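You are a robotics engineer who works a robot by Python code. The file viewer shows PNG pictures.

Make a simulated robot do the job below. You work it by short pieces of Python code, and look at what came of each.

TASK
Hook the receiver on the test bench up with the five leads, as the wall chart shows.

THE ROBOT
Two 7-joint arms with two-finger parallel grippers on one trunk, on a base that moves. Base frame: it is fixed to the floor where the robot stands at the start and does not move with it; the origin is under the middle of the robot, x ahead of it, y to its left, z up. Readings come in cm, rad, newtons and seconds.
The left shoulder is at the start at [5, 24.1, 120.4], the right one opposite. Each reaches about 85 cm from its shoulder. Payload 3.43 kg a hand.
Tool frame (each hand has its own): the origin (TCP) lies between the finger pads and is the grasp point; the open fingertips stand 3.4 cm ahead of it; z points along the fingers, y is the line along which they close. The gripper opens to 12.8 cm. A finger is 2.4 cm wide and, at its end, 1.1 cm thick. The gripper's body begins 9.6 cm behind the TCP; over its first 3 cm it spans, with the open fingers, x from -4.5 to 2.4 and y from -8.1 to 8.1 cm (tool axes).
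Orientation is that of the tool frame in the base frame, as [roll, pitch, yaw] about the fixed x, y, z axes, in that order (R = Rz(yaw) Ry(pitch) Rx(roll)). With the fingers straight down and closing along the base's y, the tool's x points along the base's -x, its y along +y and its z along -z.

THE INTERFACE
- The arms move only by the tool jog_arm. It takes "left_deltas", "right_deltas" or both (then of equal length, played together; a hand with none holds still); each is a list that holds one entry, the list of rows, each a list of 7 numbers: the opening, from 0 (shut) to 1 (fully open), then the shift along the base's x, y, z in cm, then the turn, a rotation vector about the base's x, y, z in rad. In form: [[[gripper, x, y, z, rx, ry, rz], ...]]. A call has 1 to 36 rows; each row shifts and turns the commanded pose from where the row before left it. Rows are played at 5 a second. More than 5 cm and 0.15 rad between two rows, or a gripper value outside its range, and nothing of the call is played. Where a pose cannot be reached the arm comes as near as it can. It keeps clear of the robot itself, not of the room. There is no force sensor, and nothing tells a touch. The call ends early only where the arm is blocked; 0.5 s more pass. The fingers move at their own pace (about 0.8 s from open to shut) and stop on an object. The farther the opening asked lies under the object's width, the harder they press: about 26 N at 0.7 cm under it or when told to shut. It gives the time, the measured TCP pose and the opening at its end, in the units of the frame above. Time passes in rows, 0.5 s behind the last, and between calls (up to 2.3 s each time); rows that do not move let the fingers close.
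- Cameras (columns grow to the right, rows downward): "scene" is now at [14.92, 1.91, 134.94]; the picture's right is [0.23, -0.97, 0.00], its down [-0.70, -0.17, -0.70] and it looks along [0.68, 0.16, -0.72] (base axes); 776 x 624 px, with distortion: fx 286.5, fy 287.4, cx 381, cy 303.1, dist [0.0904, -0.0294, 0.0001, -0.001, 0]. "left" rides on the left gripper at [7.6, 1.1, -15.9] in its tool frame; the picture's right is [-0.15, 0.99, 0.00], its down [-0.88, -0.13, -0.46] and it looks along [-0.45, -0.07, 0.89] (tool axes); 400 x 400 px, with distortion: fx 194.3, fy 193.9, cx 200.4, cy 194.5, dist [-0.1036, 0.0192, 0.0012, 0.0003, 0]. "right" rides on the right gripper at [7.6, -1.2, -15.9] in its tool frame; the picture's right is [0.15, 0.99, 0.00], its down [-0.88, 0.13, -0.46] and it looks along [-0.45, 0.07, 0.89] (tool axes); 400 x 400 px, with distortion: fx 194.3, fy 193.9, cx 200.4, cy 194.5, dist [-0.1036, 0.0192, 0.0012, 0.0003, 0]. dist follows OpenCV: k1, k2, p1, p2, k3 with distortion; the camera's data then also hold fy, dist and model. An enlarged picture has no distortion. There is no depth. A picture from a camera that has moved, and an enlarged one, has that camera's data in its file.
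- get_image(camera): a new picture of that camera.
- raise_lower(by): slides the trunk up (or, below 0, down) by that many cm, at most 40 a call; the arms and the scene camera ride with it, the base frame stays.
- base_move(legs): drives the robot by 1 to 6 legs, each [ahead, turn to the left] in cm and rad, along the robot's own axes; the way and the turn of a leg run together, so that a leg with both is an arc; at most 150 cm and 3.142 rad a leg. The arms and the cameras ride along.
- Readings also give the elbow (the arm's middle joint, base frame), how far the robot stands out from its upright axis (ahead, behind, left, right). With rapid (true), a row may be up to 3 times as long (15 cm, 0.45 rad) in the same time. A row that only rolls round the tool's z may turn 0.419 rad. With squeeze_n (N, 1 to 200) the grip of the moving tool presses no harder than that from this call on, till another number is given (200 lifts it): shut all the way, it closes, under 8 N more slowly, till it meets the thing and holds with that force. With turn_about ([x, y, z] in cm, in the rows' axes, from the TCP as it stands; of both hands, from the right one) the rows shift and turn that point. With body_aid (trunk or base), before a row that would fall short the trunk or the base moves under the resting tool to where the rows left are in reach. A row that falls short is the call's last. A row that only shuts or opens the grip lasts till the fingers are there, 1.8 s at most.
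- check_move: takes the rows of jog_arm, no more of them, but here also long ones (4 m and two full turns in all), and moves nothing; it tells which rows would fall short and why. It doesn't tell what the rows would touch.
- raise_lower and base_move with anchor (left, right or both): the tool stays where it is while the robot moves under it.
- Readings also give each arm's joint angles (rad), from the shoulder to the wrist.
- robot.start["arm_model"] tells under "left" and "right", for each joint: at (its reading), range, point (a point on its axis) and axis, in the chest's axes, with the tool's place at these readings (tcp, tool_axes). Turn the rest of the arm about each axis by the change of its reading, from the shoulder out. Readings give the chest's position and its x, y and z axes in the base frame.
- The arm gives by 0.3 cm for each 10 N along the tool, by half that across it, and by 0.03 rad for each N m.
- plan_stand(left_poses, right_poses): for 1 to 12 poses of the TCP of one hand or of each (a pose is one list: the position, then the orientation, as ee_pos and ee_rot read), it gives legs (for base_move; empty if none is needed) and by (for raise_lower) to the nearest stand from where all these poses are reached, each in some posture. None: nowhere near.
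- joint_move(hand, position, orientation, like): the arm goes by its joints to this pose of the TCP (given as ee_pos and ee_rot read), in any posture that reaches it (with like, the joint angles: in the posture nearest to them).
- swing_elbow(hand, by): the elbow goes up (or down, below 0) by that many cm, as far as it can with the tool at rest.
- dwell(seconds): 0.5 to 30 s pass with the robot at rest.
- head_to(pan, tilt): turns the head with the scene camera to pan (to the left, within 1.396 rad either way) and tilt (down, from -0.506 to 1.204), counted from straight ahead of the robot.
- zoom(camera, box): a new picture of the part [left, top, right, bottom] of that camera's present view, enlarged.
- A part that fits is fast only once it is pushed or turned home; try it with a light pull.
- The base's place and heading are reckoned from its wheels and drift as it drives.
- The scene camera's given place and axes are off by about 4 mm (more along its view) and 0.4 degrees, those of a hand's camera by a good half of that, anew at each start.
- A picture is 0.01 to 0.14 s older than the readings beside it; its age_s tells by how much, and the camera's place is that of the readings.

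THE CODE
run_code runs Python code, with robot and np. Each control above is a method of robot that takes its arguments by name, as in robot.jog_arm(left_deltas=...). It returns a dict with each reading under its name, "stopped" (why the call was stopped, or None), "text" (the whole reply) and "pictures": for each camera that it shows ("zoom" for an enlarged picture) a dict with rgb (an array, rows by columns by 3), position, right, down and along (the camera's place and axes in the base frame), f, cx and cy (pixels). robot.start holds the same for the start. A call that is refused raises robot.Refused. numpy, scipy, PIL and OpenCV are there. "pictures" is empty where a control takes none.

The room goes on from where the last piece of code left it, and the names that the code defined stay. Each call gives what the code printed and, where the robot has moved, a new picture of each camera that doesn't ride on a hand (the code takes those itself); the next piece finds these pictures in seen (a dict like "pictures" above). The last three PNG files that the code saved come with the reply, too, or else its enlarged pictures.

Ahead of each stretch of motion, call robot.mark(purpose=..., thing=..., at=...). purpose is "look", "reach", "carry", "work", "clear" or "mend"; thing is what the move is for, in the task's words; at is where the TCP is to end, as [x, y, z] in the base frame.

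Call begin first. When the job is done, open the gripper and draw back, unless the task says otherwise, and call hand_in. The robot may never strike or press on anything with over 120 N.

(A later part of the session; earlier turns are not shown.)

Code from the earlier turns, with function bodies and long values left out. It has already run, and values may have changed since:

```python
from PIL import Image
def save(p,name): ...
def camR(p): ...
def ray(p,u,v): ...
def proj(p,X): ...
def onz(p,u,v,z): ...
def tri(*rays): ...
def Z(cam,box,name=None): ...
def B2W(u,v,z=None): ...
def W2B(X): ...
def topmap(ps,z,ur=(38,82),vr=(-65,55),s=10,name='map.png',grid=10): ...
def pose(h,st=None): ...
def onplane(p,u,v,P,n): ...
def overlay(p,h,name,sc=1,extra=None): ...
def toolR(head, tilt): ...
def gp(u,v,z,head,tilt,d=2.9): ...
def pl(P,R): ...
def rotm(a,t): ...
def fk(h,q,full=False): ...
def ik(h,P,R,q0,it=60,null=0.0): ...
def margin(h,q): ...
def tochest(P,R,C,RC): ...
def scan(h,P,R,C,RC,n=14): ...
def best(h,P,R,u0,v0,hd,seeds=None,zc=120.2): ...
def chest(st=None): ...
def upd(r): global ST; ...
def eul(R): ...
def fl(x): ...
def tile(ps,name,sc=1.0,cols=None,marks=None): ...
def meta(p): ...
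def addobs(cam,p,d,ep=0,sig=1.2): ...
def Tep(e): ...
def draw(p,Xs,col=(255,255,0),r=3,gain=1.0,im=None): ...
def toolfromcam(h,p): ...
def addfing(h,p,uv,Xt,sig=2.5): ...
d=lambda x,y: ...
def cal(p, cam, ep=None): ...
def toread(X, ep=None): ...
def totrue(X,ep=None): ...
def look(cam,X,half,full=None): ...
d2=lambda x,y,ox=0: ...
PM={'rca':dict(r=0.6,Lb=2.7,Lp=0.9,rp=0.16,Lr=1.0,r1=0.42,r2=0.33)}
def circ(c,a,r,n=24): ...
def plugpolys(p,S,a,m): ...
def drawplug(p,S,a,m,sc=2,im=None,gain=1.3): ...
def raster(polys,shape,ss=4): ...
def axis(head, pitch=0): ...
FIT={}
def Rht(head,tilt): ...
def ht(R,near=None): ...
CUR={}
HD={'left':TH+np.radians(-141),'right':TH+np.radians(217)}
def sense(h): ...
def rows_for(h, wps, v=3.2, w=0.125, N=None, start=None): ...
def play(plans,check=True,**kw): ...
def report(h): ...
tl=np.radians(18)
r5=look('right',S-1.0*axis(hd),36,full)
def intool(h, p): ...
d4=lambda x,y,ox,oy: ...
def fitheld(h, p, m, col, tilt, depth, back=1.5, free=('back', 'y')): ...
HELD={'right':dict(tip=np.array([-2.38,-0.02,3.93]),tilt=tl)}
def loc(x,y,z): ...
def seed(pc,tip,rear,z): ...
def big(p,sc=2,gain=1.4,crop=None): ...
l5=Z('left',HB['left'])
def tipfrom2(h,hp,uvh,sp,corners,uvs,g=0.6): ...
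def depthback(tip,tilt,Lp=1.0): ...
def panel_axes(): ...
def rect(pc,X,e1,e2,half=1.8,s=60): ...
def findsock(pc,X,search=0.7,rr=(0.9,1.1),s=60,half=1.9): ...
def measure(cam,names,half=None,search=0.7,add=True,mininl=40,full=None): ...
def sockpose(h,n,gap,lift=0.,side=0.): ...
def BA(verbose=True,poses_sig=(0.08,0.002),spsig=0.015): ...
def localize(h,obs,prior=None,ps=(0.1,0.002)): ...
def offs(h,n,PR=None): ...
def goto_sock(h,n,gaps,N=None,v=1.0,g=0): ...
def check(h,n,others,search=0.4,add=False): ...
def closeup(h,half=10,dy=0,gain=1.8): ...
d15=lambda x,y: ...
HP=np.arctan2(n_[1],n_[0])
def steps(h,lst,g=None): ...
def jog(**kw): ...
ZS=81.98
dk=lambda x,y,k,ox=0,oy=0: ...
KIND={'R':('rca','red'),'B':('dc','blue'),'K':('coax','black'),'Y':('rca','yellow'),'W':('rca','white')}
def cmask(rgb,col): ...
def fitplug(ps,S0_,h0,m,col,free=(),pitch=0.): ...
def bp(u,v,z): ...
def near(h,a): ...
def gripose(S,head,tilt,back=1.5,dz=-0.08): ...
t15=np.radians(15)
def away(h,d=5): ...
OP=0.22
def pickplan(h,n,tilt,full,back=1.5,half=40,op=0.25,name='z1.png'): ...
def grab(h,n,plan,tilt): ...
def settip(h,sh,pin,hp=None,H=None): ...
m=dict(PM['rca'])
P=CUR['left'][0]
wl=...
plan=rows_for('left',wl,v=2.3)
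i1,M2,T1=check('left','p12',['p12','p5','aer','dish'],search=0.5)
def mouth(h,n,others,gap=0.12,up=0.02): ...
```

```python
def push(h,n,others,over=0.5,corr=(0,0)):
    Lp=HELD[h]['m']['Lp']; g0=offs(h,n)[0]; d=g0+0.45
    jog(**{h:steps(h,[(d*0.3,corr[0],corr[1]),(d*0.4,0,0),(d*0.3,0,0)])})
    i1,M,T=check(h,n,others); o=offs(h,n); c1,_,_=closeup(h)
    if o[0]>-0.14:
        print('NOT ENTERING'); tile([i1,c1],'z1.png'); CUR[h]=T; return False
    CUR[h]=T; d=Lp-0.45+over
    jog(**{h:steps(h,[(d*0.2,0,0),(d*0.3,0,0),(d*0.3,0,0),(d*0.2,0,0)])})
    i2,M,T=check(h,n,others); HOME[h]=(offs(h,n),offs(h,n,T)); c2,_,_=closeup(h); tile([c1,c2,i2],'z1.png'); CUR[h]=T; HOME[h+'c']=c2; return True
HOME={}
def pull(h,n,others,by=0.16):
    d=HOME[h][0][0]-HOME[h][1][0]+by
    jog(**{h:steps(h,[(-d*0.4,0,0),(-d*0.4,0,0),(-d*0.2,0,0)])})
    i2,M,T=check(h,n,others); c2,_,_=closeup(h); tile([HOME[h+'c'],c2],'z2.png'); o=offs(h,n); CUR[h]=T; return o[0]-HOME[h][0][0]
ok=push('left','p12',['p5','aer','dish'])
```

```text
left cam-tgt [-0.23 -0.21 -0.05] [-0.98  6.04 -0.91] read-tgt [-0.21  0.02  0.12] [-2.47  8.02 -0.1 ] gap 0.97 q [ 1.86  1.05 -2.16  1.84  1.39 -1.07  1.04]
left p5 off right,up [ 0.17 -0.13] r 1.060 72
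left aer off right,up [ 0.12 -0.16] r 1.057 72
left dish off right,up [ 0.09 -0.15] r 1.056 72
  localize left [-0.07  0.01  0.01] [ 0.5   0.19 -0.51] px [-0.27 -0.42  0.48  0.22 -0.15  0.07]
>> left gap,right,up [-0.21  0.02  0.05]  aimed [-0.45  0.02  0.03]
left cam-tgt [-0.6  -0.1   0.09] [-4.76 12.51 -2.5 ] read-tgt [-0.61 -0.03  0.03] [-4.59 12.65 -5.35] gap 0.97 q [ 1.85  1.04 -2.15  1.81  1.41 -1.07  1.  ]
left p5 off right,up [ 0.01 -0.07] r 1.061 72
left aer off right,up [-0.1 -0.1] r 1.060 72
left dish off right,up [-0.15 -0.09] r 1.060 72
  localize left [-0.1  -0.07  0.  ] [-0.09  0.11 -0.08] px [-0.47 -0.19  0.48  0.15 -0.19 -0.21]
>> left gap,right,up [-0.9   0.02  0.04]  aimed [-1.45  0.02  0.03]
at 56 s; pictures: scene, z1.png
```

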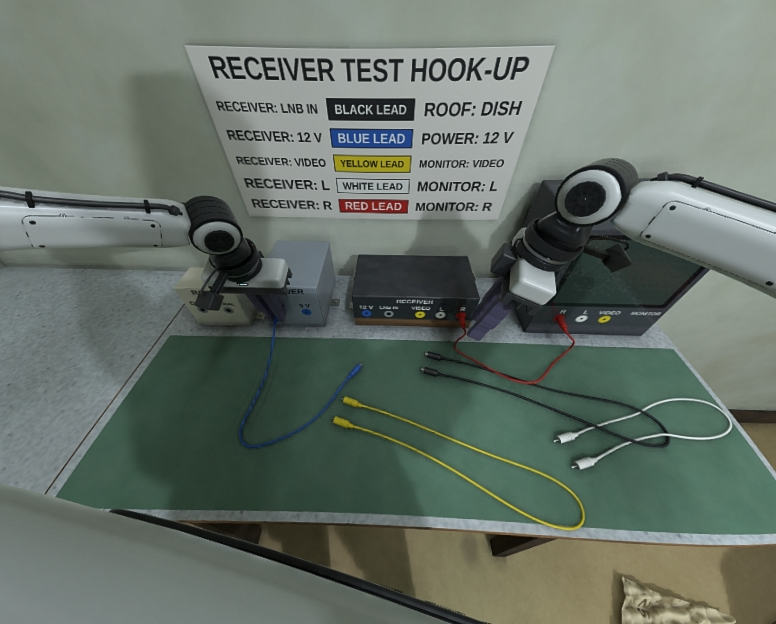

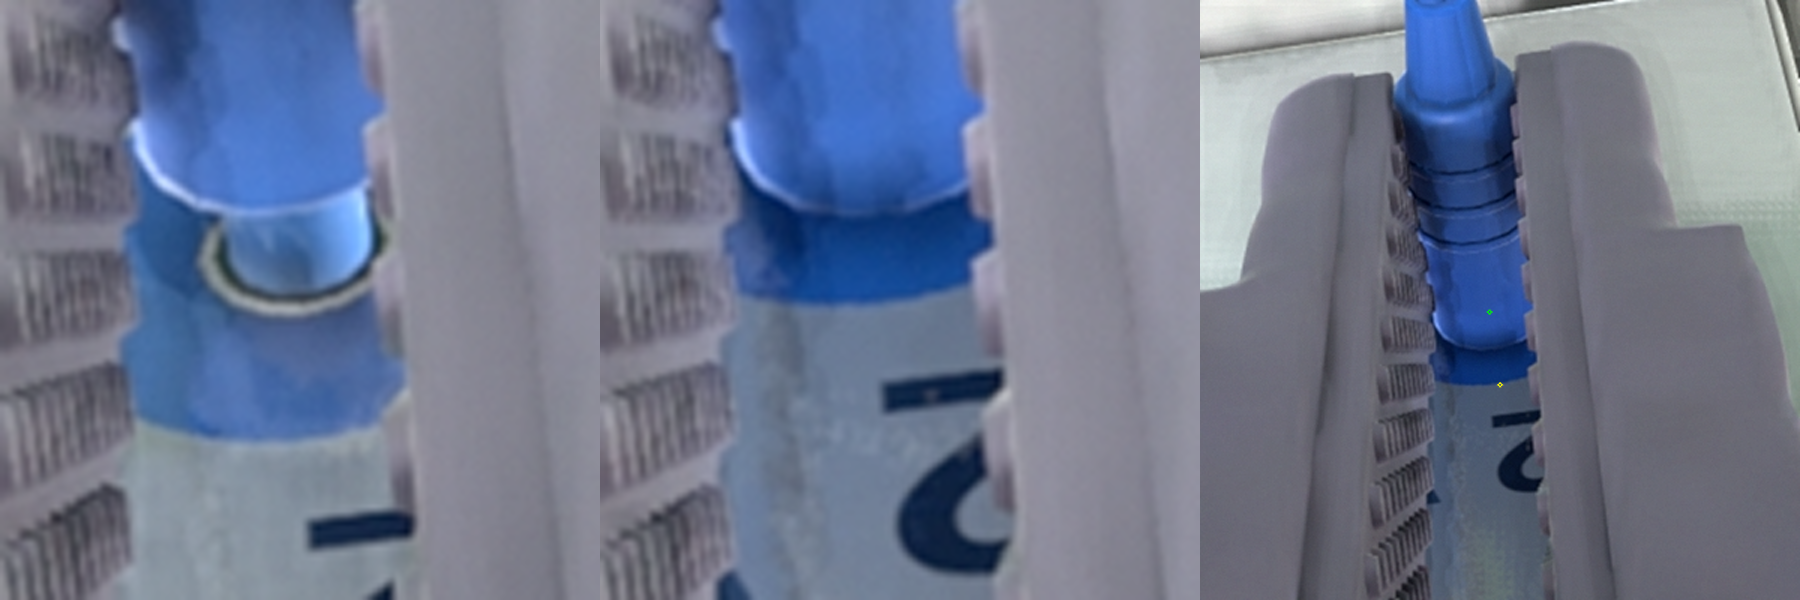

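```python
robot.mark(purpose='work',thing='light pull on the blue plug',at=fl(sockpose('left','p12',-0.8)))
print('moved',pull('left','p12',['p5','aer','dish']))
def scenefit(n,name='z1.png',half=60,seedS=None):
    k,col=KIND[n[0]]; m=PM[k]; S0_,a0_,_,h0=seedS or FIT[n]; S0_=np.r_[S0_[:2],ZS+m['r']]
    p=look('scene',S0_-1.3*a0_,half); pc=cal(p,'scene'); S,a_,mm,h_=fitplug([pc],S0_,h0,m,col)
    print(n,'scene',W2B(S),'moved',S-S0_,'head',np.degrees(h_-HP),np.degrees(h_-h0)); FIT[n]=(S,a_,mm,h_)
    Image.fromarray(drawplug(pc,S,a_,mm,sc=2,gain=1.5)[328:928,426:1126]).save(name); return pc
_=scenefit('BB')
```

```text
left cam-tgt [ 0.09  0.02 -0.1 ] [-1.7  -3.23 -3.53] read-tgt [ 0.03  0.14 -0.02] [-1.67 -3.11 -4.62] gap 0.97 q [ 1.85  1.05 -2.15  1.83  1.38 -1.06  1.03]
left p5 off right,up [ 0.05 -0.18] r 1.059 72
left aer off right,up [-0.01 -0.17] r 1.055 72
left dish off right,up [-0.03 -0.16] r 1.055 72
  localize left [ 0.09 -0.    0.05] [-0.27 -0.21 -0.05] px [-0.04  0.26  0.3   0.14 -0.32 -0.09]
>> left gap,right,up [-0.89  0.02  0.05]  aimed [-0.74  0.02  0.03]
moved 0.01256871423847028
BB scene [66.12  7.36 82.5 ] moved [-0.03  0.02  0.  ] head -36.01964546530774 0.07476778873013852
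at 57 s; pictures: scene, z2.png, z1.png
```

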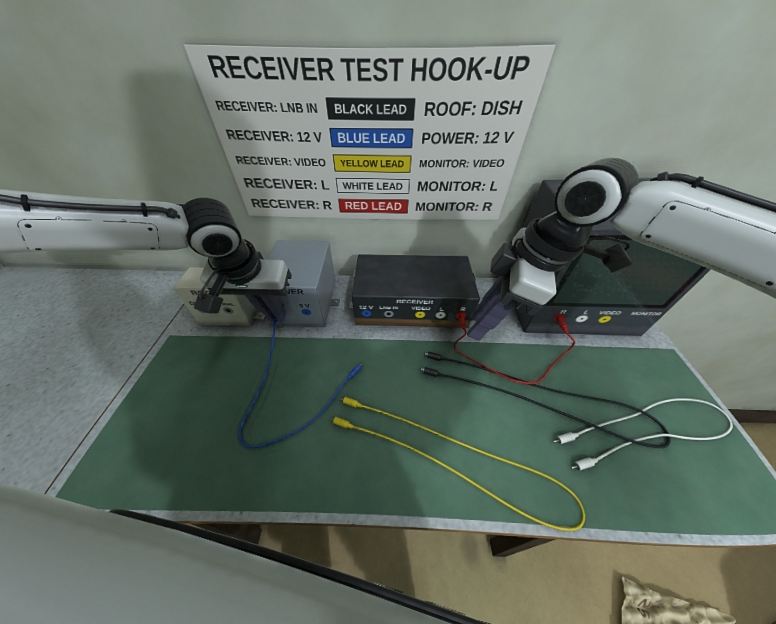

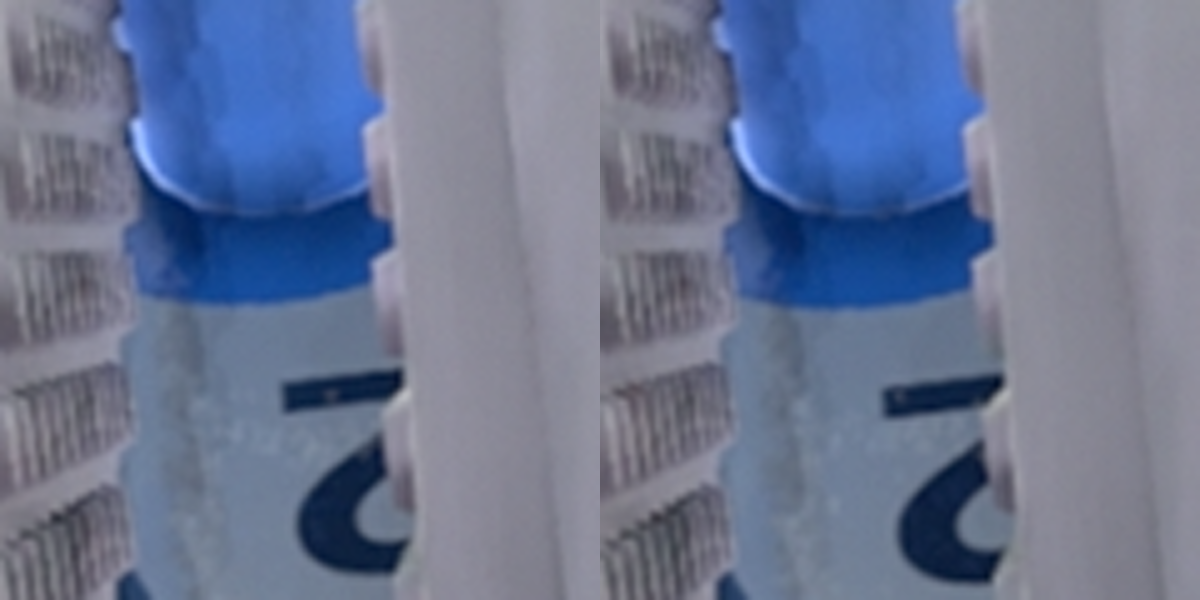

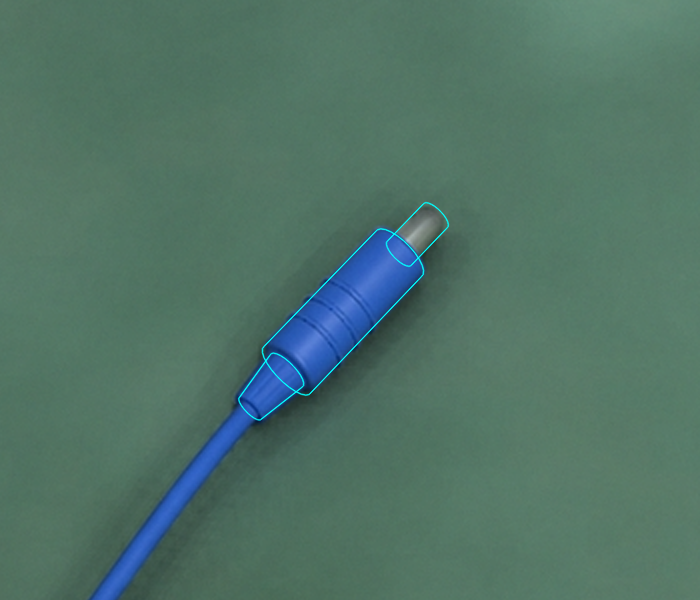

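```python
def release(h,thing):
    robot.mark(purpose='clear',thing=thing,at=fl(away(h,4))); jog(**{h:[[OP,0,0,0,0,0,0]]})
hl=near('left',FIT['BB'][3]); GL=gripose(FIT['BB'][0],hl,t15,1.55)
release('left','blue lead')
wl=[(away('left',4),HD['left'],t15,OP),(bp(68,17,95),HP-0.35,t15,0.25),(GL+[0,0,4.5],hl,t15,0.25)]
plan=rows_for('left',wl,v=2.8); print(robot.check_move(left_deltas=[plan[0].tolist()])['text'])
robot.mark(purpose='reach',thing='blue lead',at=fl(GL))
play({'left':plan},check=False); fl_=report('left')
plan,G=pickplan('left','BB',t15,fl_,back=1.55); print(plan[0])
```

```text
every row is in reach
left cam-tgt [-0.   -0.05 -0.07] [-0.6   2.53  1.92] read-tgt [-0.15  0.02  0.  ] [2.33 4.24 0.99] gap 3.05 q [ 1.79  0.74 -2.1   2.08  1.3  -1.01  0.99]
BB hand cam [66.12  7.43 82.5 ] moved [-0.01  0.07  0.  ] head -35.86495767228965 0.15468779301809232
[[ 0.25 -0.    0.04 -0.55 -0.   -0.    0.  ]
 [ 0.25 -0.01  0.08 -1.66  0.   -0.    0.  ]
 [ 0.25 -0.    0.   -1.66  0.   -0.    0.  ]
 [ 0.25  0.    0.   -0.55  0.    0.    0.  ]
 [ 0.25  0.    0.    0.    0.    0.    0.  ]
 [ 0.    0.    0.    0.    0.    0.    0.  ]]
at 60 s; pictures: scene, z1.png
```

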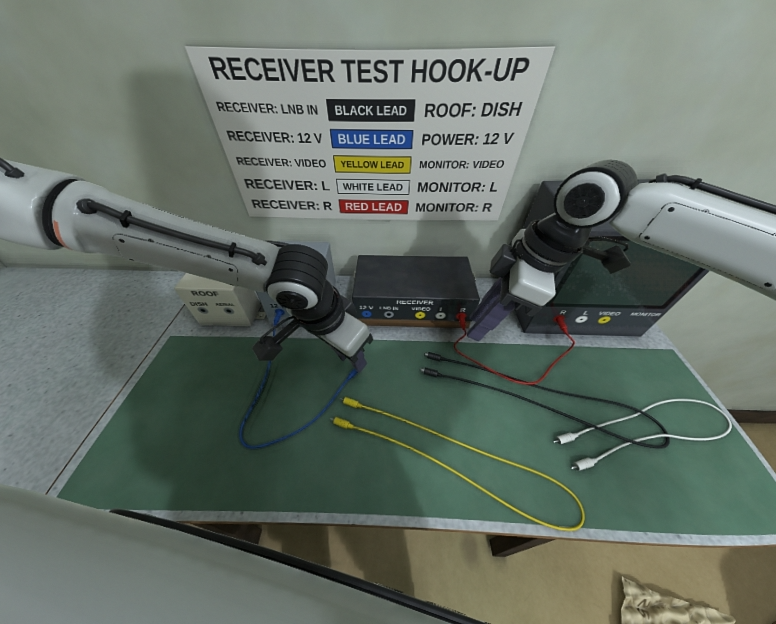

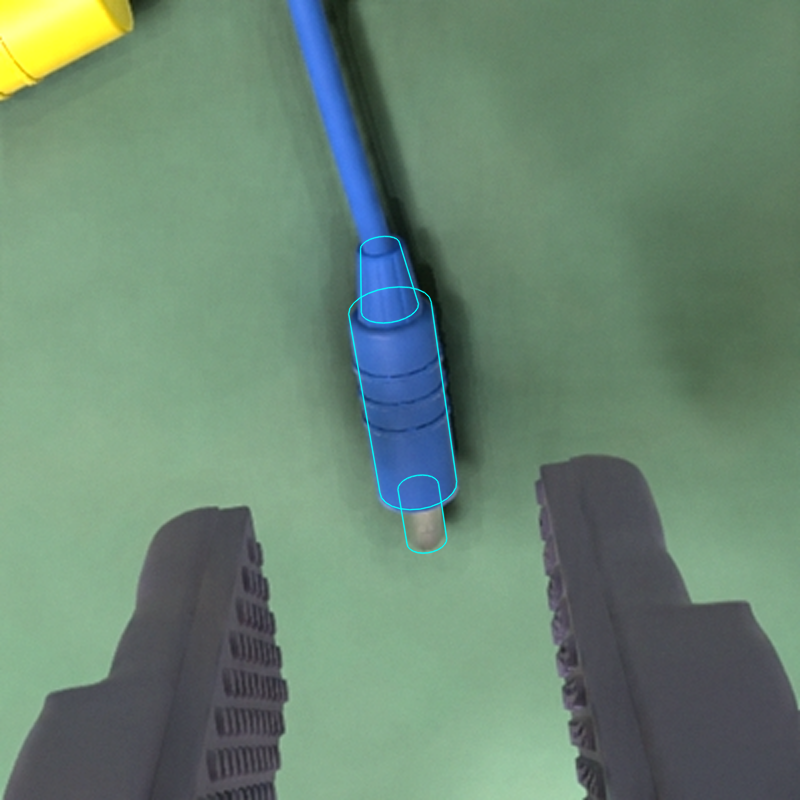

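```python
grab('left','BB',plan,t15)
```

```text
left cam-tgt [-0.26  0.08 -0.1 ] [-1.92 -4.94 -0.63] read-tgt [-0.13  0.19  0.09] [-2.1  -3.68 -2.01] gap 0.96 q [ 1.68  0.72 -2.14  2.04  1.15 -0.94  1.05]
at 62 s; pictures: scene, z1.png, z2.png
```

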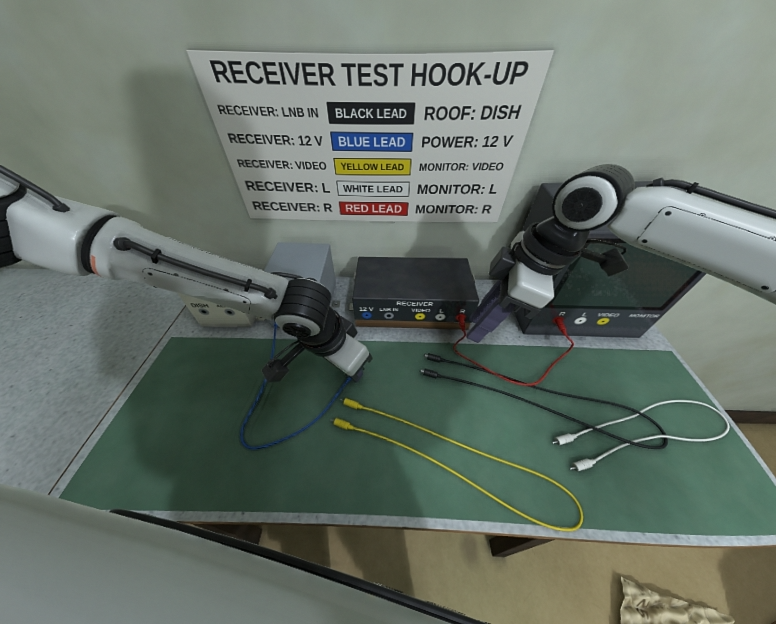

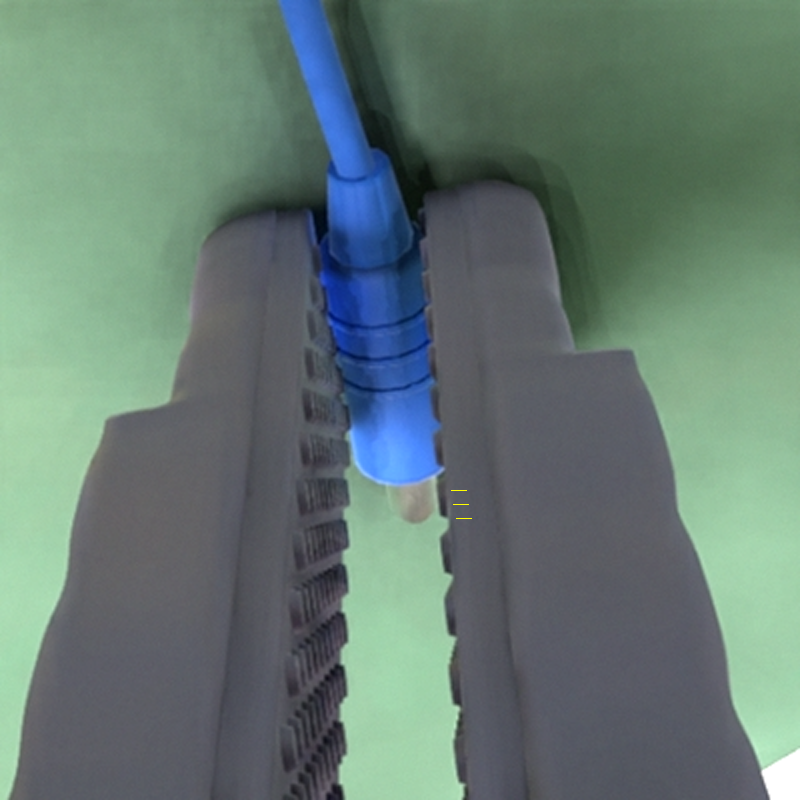

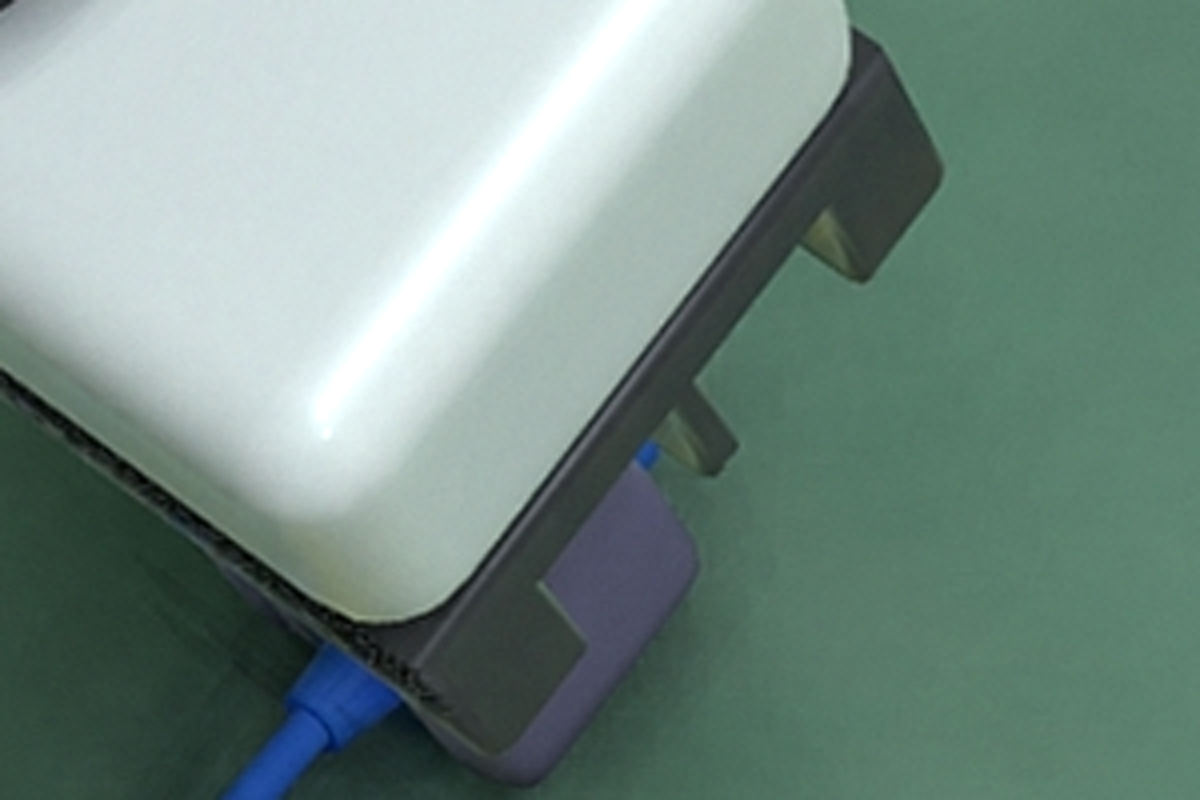

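```python
settip('left',(400,485),(414,522))
P=CUR['left'][0]
wl=[(P+[0.3,0,3.2],HD['left']+0.05,t15,0),(sockpose('left','r12',4.0,0.5,0),HP-0.08,t15,0),(sockpose('left','r12',1.2),HP,t15,0)]
plan=rows_for('left',wl,v=2.0); print(W2B(P+np.cumsum(plan[0][:,1:4],0))); print(robot.check_move(left_deltas=[plan[0].tolist()])['text'])
robot.mark(purpose='carry',thing='blue lead to RECEIVER 12 V',at=fl(sockpose('left','r12',-0.95)))
play({'left':plan},check=False)
i1,M2,T1=check('left','r12',['r12','lnb','vid','L','p5'],search=0.5)
tile([i1],'z1.png'); tile(M2[0],'z2.png')
```

```text
back 1.69 tip [-2.61 -0.03  3.86] pin end seen at 1.02
[[63.95  9.01 85.84]
 [64.02  8.99 87.2 ]
 [64.28  8.92 88.7 ]
 [64.91  8.57 89.55]
 [65.97  7.92 90.24]
 [67.31  7.2  90.72]
 [68.77  6.59 90.95]
 [70.39  6.36 90.83]
 [71.56  6.42 90.57]
 [71.97  6.45 90.46]]
every row is in reach
left cam-tgt [ 0.18 -0.08  0.15] [ 0.2  -2.73  0.89] read-tgt [0.14 0.   0.37] [-2.38 -0.8  -1.31] gap 0.96 q [ 1.71  0.53 -1.99  1.73  1.36 -1.17  1.46]
left r12 off right,up [-0.02 -0.11] r 1.063 27
left lnb off right,up [ 0.   -0.11] r 1.064 51
left vid off right,up [-0.01 -0.09] r 1.072 72
left L off right,up [-0.01 -0.09] r 1.064 72
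left p5 off right,up [-0.07 -0.14] r 1.058 72
  localize left [ 0.12 -0.05  0.06] [-0.09 -0.24 -0.71] px [ 0.37  0.22 -0.2  -0.15 -0.11  0.04 -0.31  0.31]
>> left gap,right,up [0.99 0.14 0.23]  aimed [1.2 0.  0. ]
at 65 s; pictures: scene, z1.png, z2.png
```

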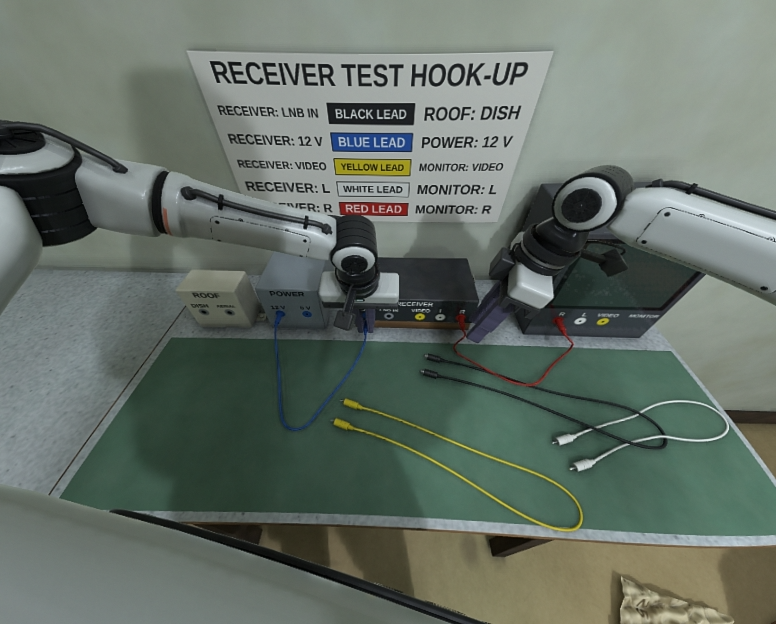

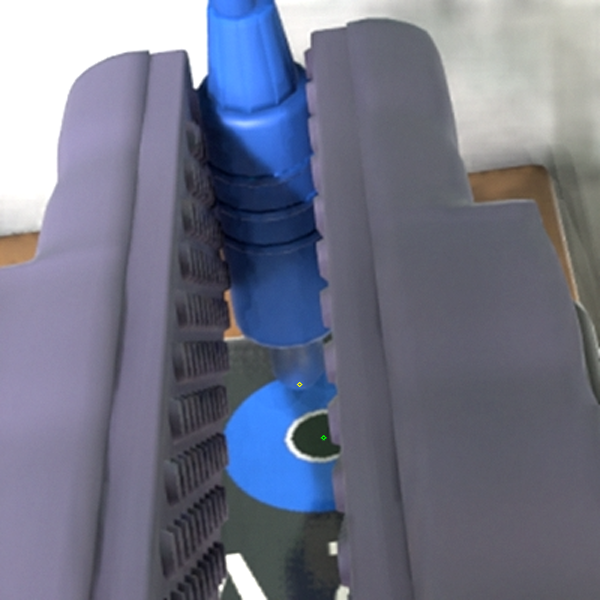

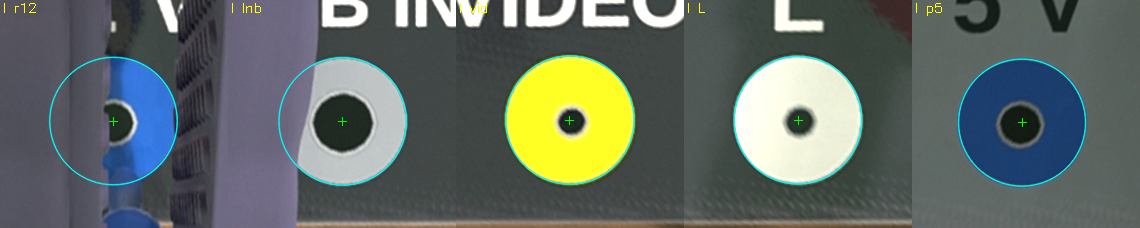

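```python
robot.mark(purpose='work',thing='blue lead into RECEIVER 12 V',at=fl(sockpose('left','r12',-0.95)))
OT=['lnb','vid','L','p5']
T1=mouth('left','r12',OT,up=0.03)
```

```text
left cam-tgt [-0.08  0.07 -0.06] [-0.27 -3.32 -1.68] read-tgt [-0.14  0.06  0.01] [-2.38 -0.8  -1.31] gap 0.96 q [ 1.72  0.53 -2.01  1.7   1.38 -1.14  1.44]
left lnb off right,up [ 0.01 -0.06] r 1.058 72
left vid off right,up [-0.01 -0.06] r 1.068 72
left L off right,up [-0.01 -0.06] r 1.063 72
left p5 off right,up [-0.   -0.06] r 1.052 72
  localize left [-0.    0.02  0.03] [-0.03 -0.05 -0.54] px [ 0.56 -0.05 -0.16 -0.11 -0.29  0.04 -0.08  0.18]
>> left gap,right,up [ 0.18 -0.07  0.04]  aimed [0.12 0.   0.03]
at 66 s; pictures: scene, z1.png
```

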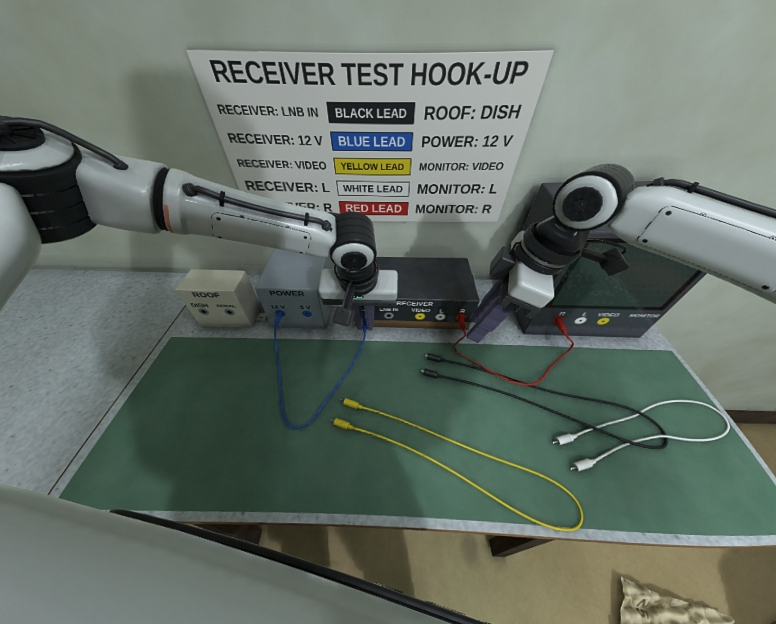

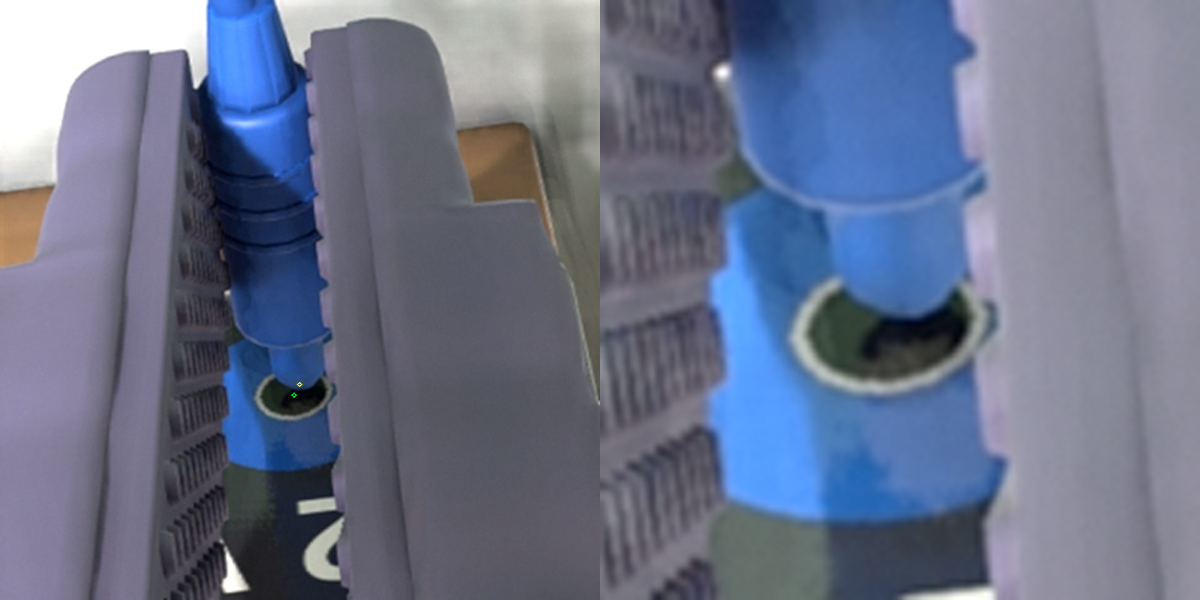

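```python
def seat(h,n,others,thing,upaim=0.03):
    o=offs(h,n); ok=push(h,n,others,corr=(-o[1],upaim-o[2]))
    if ok and HOME[h][0][0]<-HELD[h]['m']['Lp']+0.14:
        robot.mark(purpose='work',thing='light pull on the '+thing,at=fl(sockpose(h,n,-0.8)))
        print('PULL moved',pull(h,n,others))
    else: print('not home yet')
seat('left','r12',OT,'blue plug')
```

```text
left cam-tgt [-0.29 -0.11  0.02] [-1.91  9.76  0.02] read-tgt [-0.23 -0.07  0.04] [-1.13 12.04  0.04] gap 0.96 q [ 1.72  0.52 -2.    1.67  1.4  -1.15  1.41]
left lnb off right,up [ 0.05 -0.14] r 1.066 72
left vid off right,up [ 0.08 -0.13] r 1.076 72
left L off right,up [ 0.12 -0.15] r 1.072 72
left p5 off right,up [-0.05 -0.12] r 1.060 72
  localize left [-0.04 -0.02  0.02] [-0.33 -0.06  0.2 ] px [ 0.2   0.06 -0.39 -0.19  0.08  0.25  0.06 -0.16]
>> left gap,right,up [-0.2   0.02  0.05]  aimed [-0.45  0.    0.03]
left cam-tgt [-0.46 -0.12  0.08] [-1.59 16.69  0.88] read-tgt [-0.62 -0.09  0.06] [-3.99 19.57 -0.21] gap 0.96 q [ 1.71  0.51 -2.    1.63  1.42 -1.15  1.37]
left lnb off right,up [-0.05  0.04] r 1.058 72
left vid off right,up [-0.08  0.04] r 1.066 72
left L off right,up [-0.09  0.03] r 1.060 72
left p5 off right,up [-0.02  0.03] r 1.055 72
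  localize left [-0.13 -0.08  0.02] [-0.07  0.13 -0.51] px [ 0.1  -0.21 -0.36 -0.13 -0.16  0.03  0.17  0.02]
>> left gap,right,up [-0.9   0.03  0.05]  aimed [-1.45 -0.    0.03]
left cam-tgt [-0.02 -0.11 -0.07] [ 1.81 -0.61  0.38] read-tgt [0.12 0.04 0.1 ] [1.76 0.39 3.05] gap 0.96 q [ 1.71  0.52 -2.    1.66  1.39 -1.15  1.41]
left lnb off right,up [ 0.17 -0.34] r 1.074 72
left vid off right,up [ 0.25 -0.36] r 1.086 72
left L off right,up [ 0.35 -0.39] r 1.082 72
left p5 off right,up [-0.07 -0.27] r 1.066 72
  localize left [0.11 0.03 0.02] [-0.83 -0.36  0.85] px [ 0.36  0.23 -0.28 -0.04  0.23  0.44 -0.26 -0.26]
>> left gap,right,up [-0.89  0.02  0.07]  aimed [-0.74 -0.    0.03]
PULL moved 0.012547662562850781
at 68 s; pictures: scene, z1.png, z2.png
```

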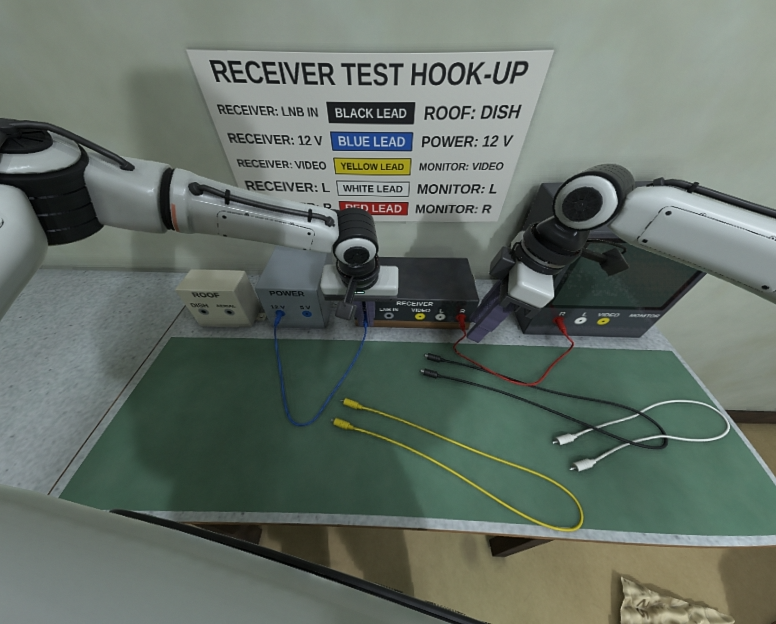

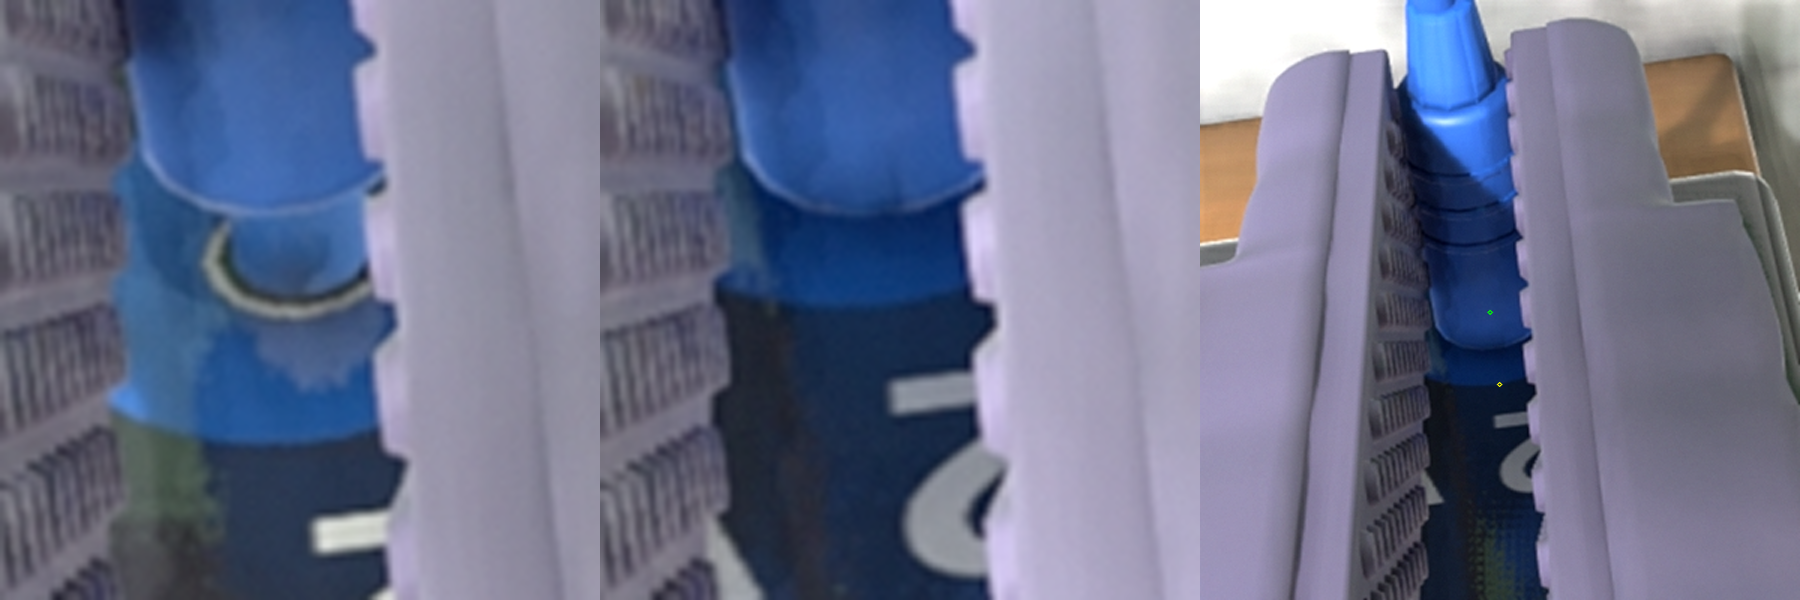

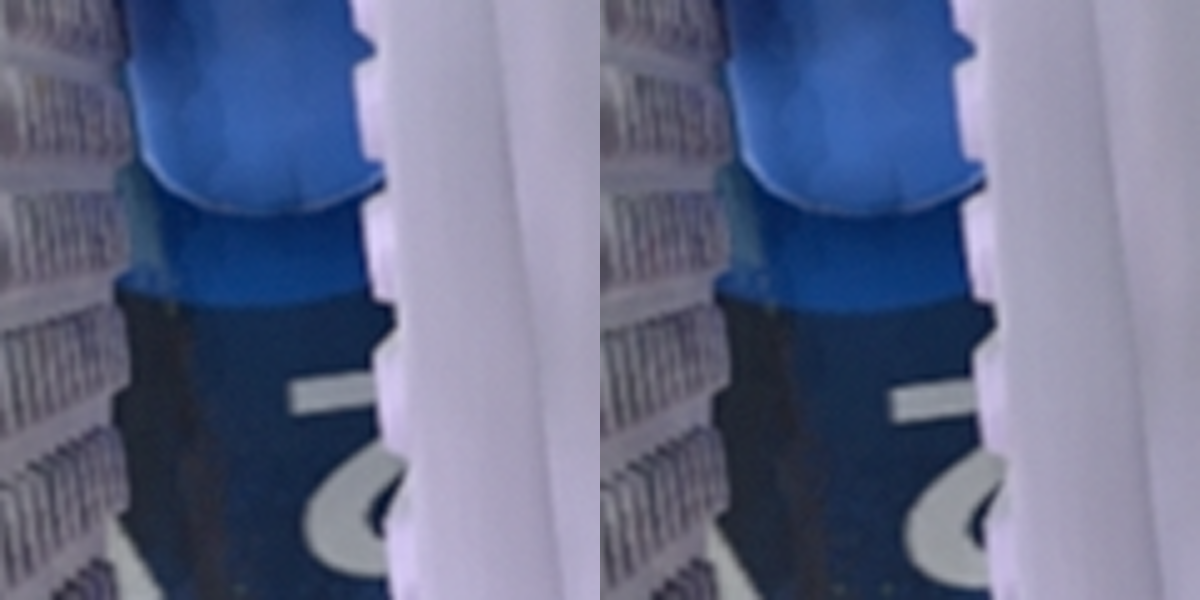

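```python
_=scenefit('K2',name='z2.png'); _=scenefit('K1',name='z3.png')
release('left','blue lead')
sense('right')
hr=near('right',FIT['K2'][3]); GRp=gripose(FIT['K2'][0],hr,t15,1.55)
wl=[(away('left',4),HD['left'],t15,OP),(bp(67,16,97),HP+0.5,t15,0.25),(bp(62,27,98),near('left',FIT['K1'][3]),t15,0.25)]
wr=[(GRp+[0,0,4.5],hr,t15,0.25)]
N=len(rows_for('left',wl,v=3)[0])
pr=rows_for('right',wr,N=8); pr=(np.vstack([np.tile([0.25,0,0,0,0,0,0],(N-8,1)),pr[0]]),)+pr[1:]
plans={'left':rows_for('left',wl,N=N),'right':pr}
print(robot.check_move(left_deltas=[plans['left'][0].tolist()],right_deltas=[plans['right'][0].tolist()])['text'])
robot.mark(purpose='reach',thing='black lead',at=fl(GRp))
play(plans,check=False); report('left'); fr=report('right')
plan,G=pickplan('right','K2',t15,fr,back=1.55,half=45); print(plan[0])
```

```text
K2 scene [69.31 -7.39 82.64] moved [-0.05  0.    0.  ] head 73.46756934456965 -0.0832456420524941
K1 scene [65.49 -6.26 82.64] moved [-0.02  0.02  0.  ] head 73.4889553453436 0.16687114231148534
every row is in reach
left cam-tgt [-0.09 -0.01 -0.08] [-7.3  -0.41 -1.99] read-tgt [-0.09  0.11 -0.12] [-8.86 -1.15 -0.66] gap 3.18 q [ 1.98  1.09 -2.05  2.17  1.51 -1.57  2.52]
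right cam-tgt [-0.03 -0.06 -0.08] [-4.31  0.66  4.25] read-tgt [ 0.05  0.1  -0.1 ] [-3.69  2.67  3.78] gap 3.14 q [ 1.37  0.35 -1.54  1.39  1.51 -1.26 -0.46]
K2 hand cam [69.19 -7.44 82.64] moved [-0.11 -0.07  0.  ] head 74.22978500982815 0.7622156652584897
[[ 0.25 -0.02 -0.01 -0.55  0.   -0.    0.  ]
 [ 0.25 -0.03 -0.01 -1.66  0.   -0.    0.01]
 [ 0.25 -0.   -0.   -1.66  0.   -0.    0.  ]
 [ 0.25  0.    0.   -0.55  0.    0.    0.  ]
 [ 0.25  0.    0.    0.    0.    0.    0.  ]
 [ 0.    0.    0.    0.    0.    0.    0.  ]]
at 73 s; pictures: scene, z2.png, z3.png, z1.png
```

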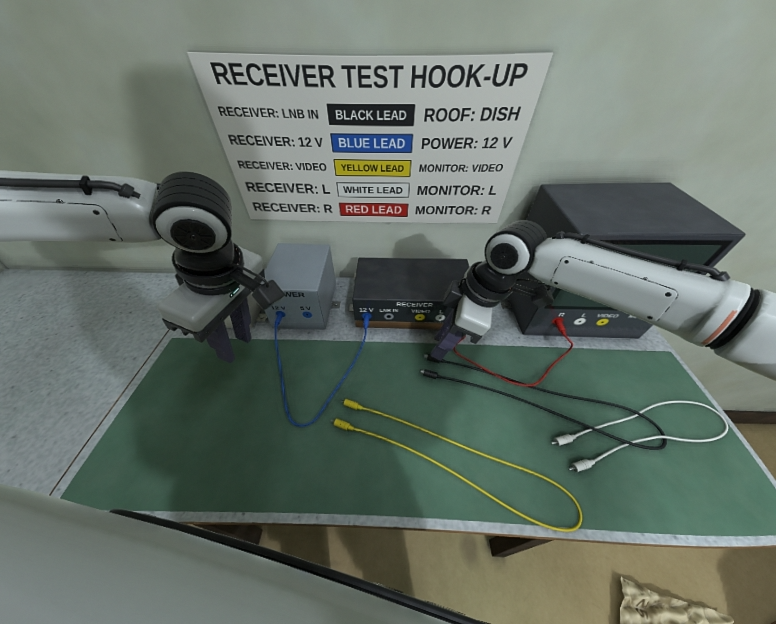

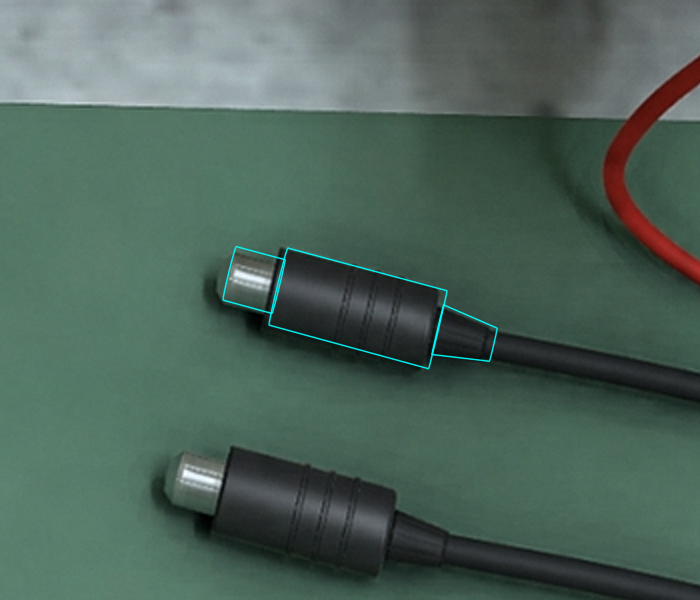

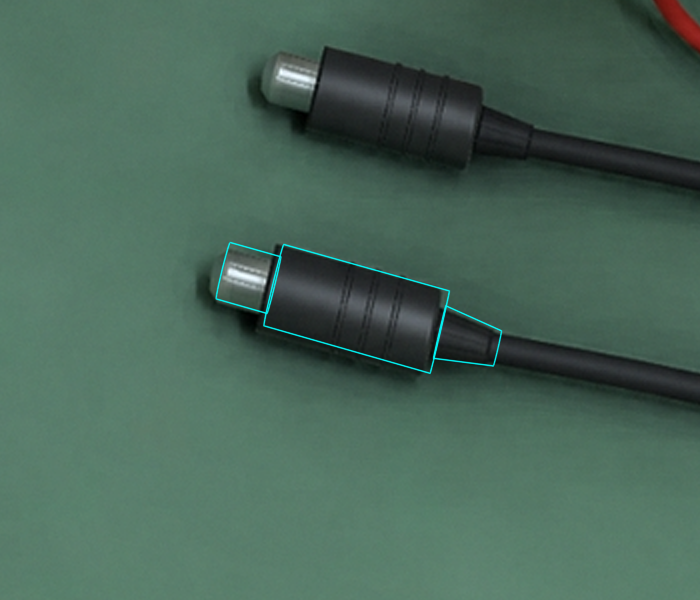

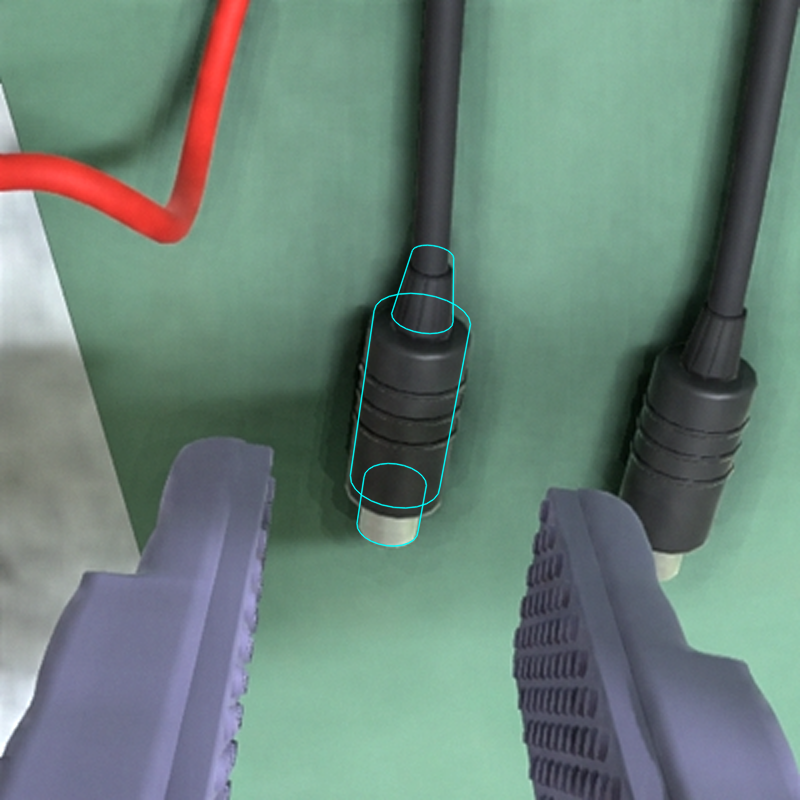

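```python
PM['coax']=dict(r=0.68,Lb=2.65,Lp=0.88,rp=0.46,Lr=0.9,r1=0.4,r2=0.26)
rows=plan[0].copy(); a_=FIT['K2'][1]; rows[0,1:4]+=0.05*a_; rows[1,1:4]+=0.07*a_
grab('right','K2',(rows,(plan[1][0]+0.12*a_,plan[1][1]),plan[2]),t15)
```

```text
right cam-tgt [-0.08  0.    0.09] [5.02 5.47 2.61] read-tgt [0.11 0.05 0.21] [5.37 5.23 1.27] gap 1.34 q [ 1.31  0.34 -1.56  1.35  1.48 -1.21 -0.5 ]
at 75 s; pictures: scene, z1.png, z2.png
```

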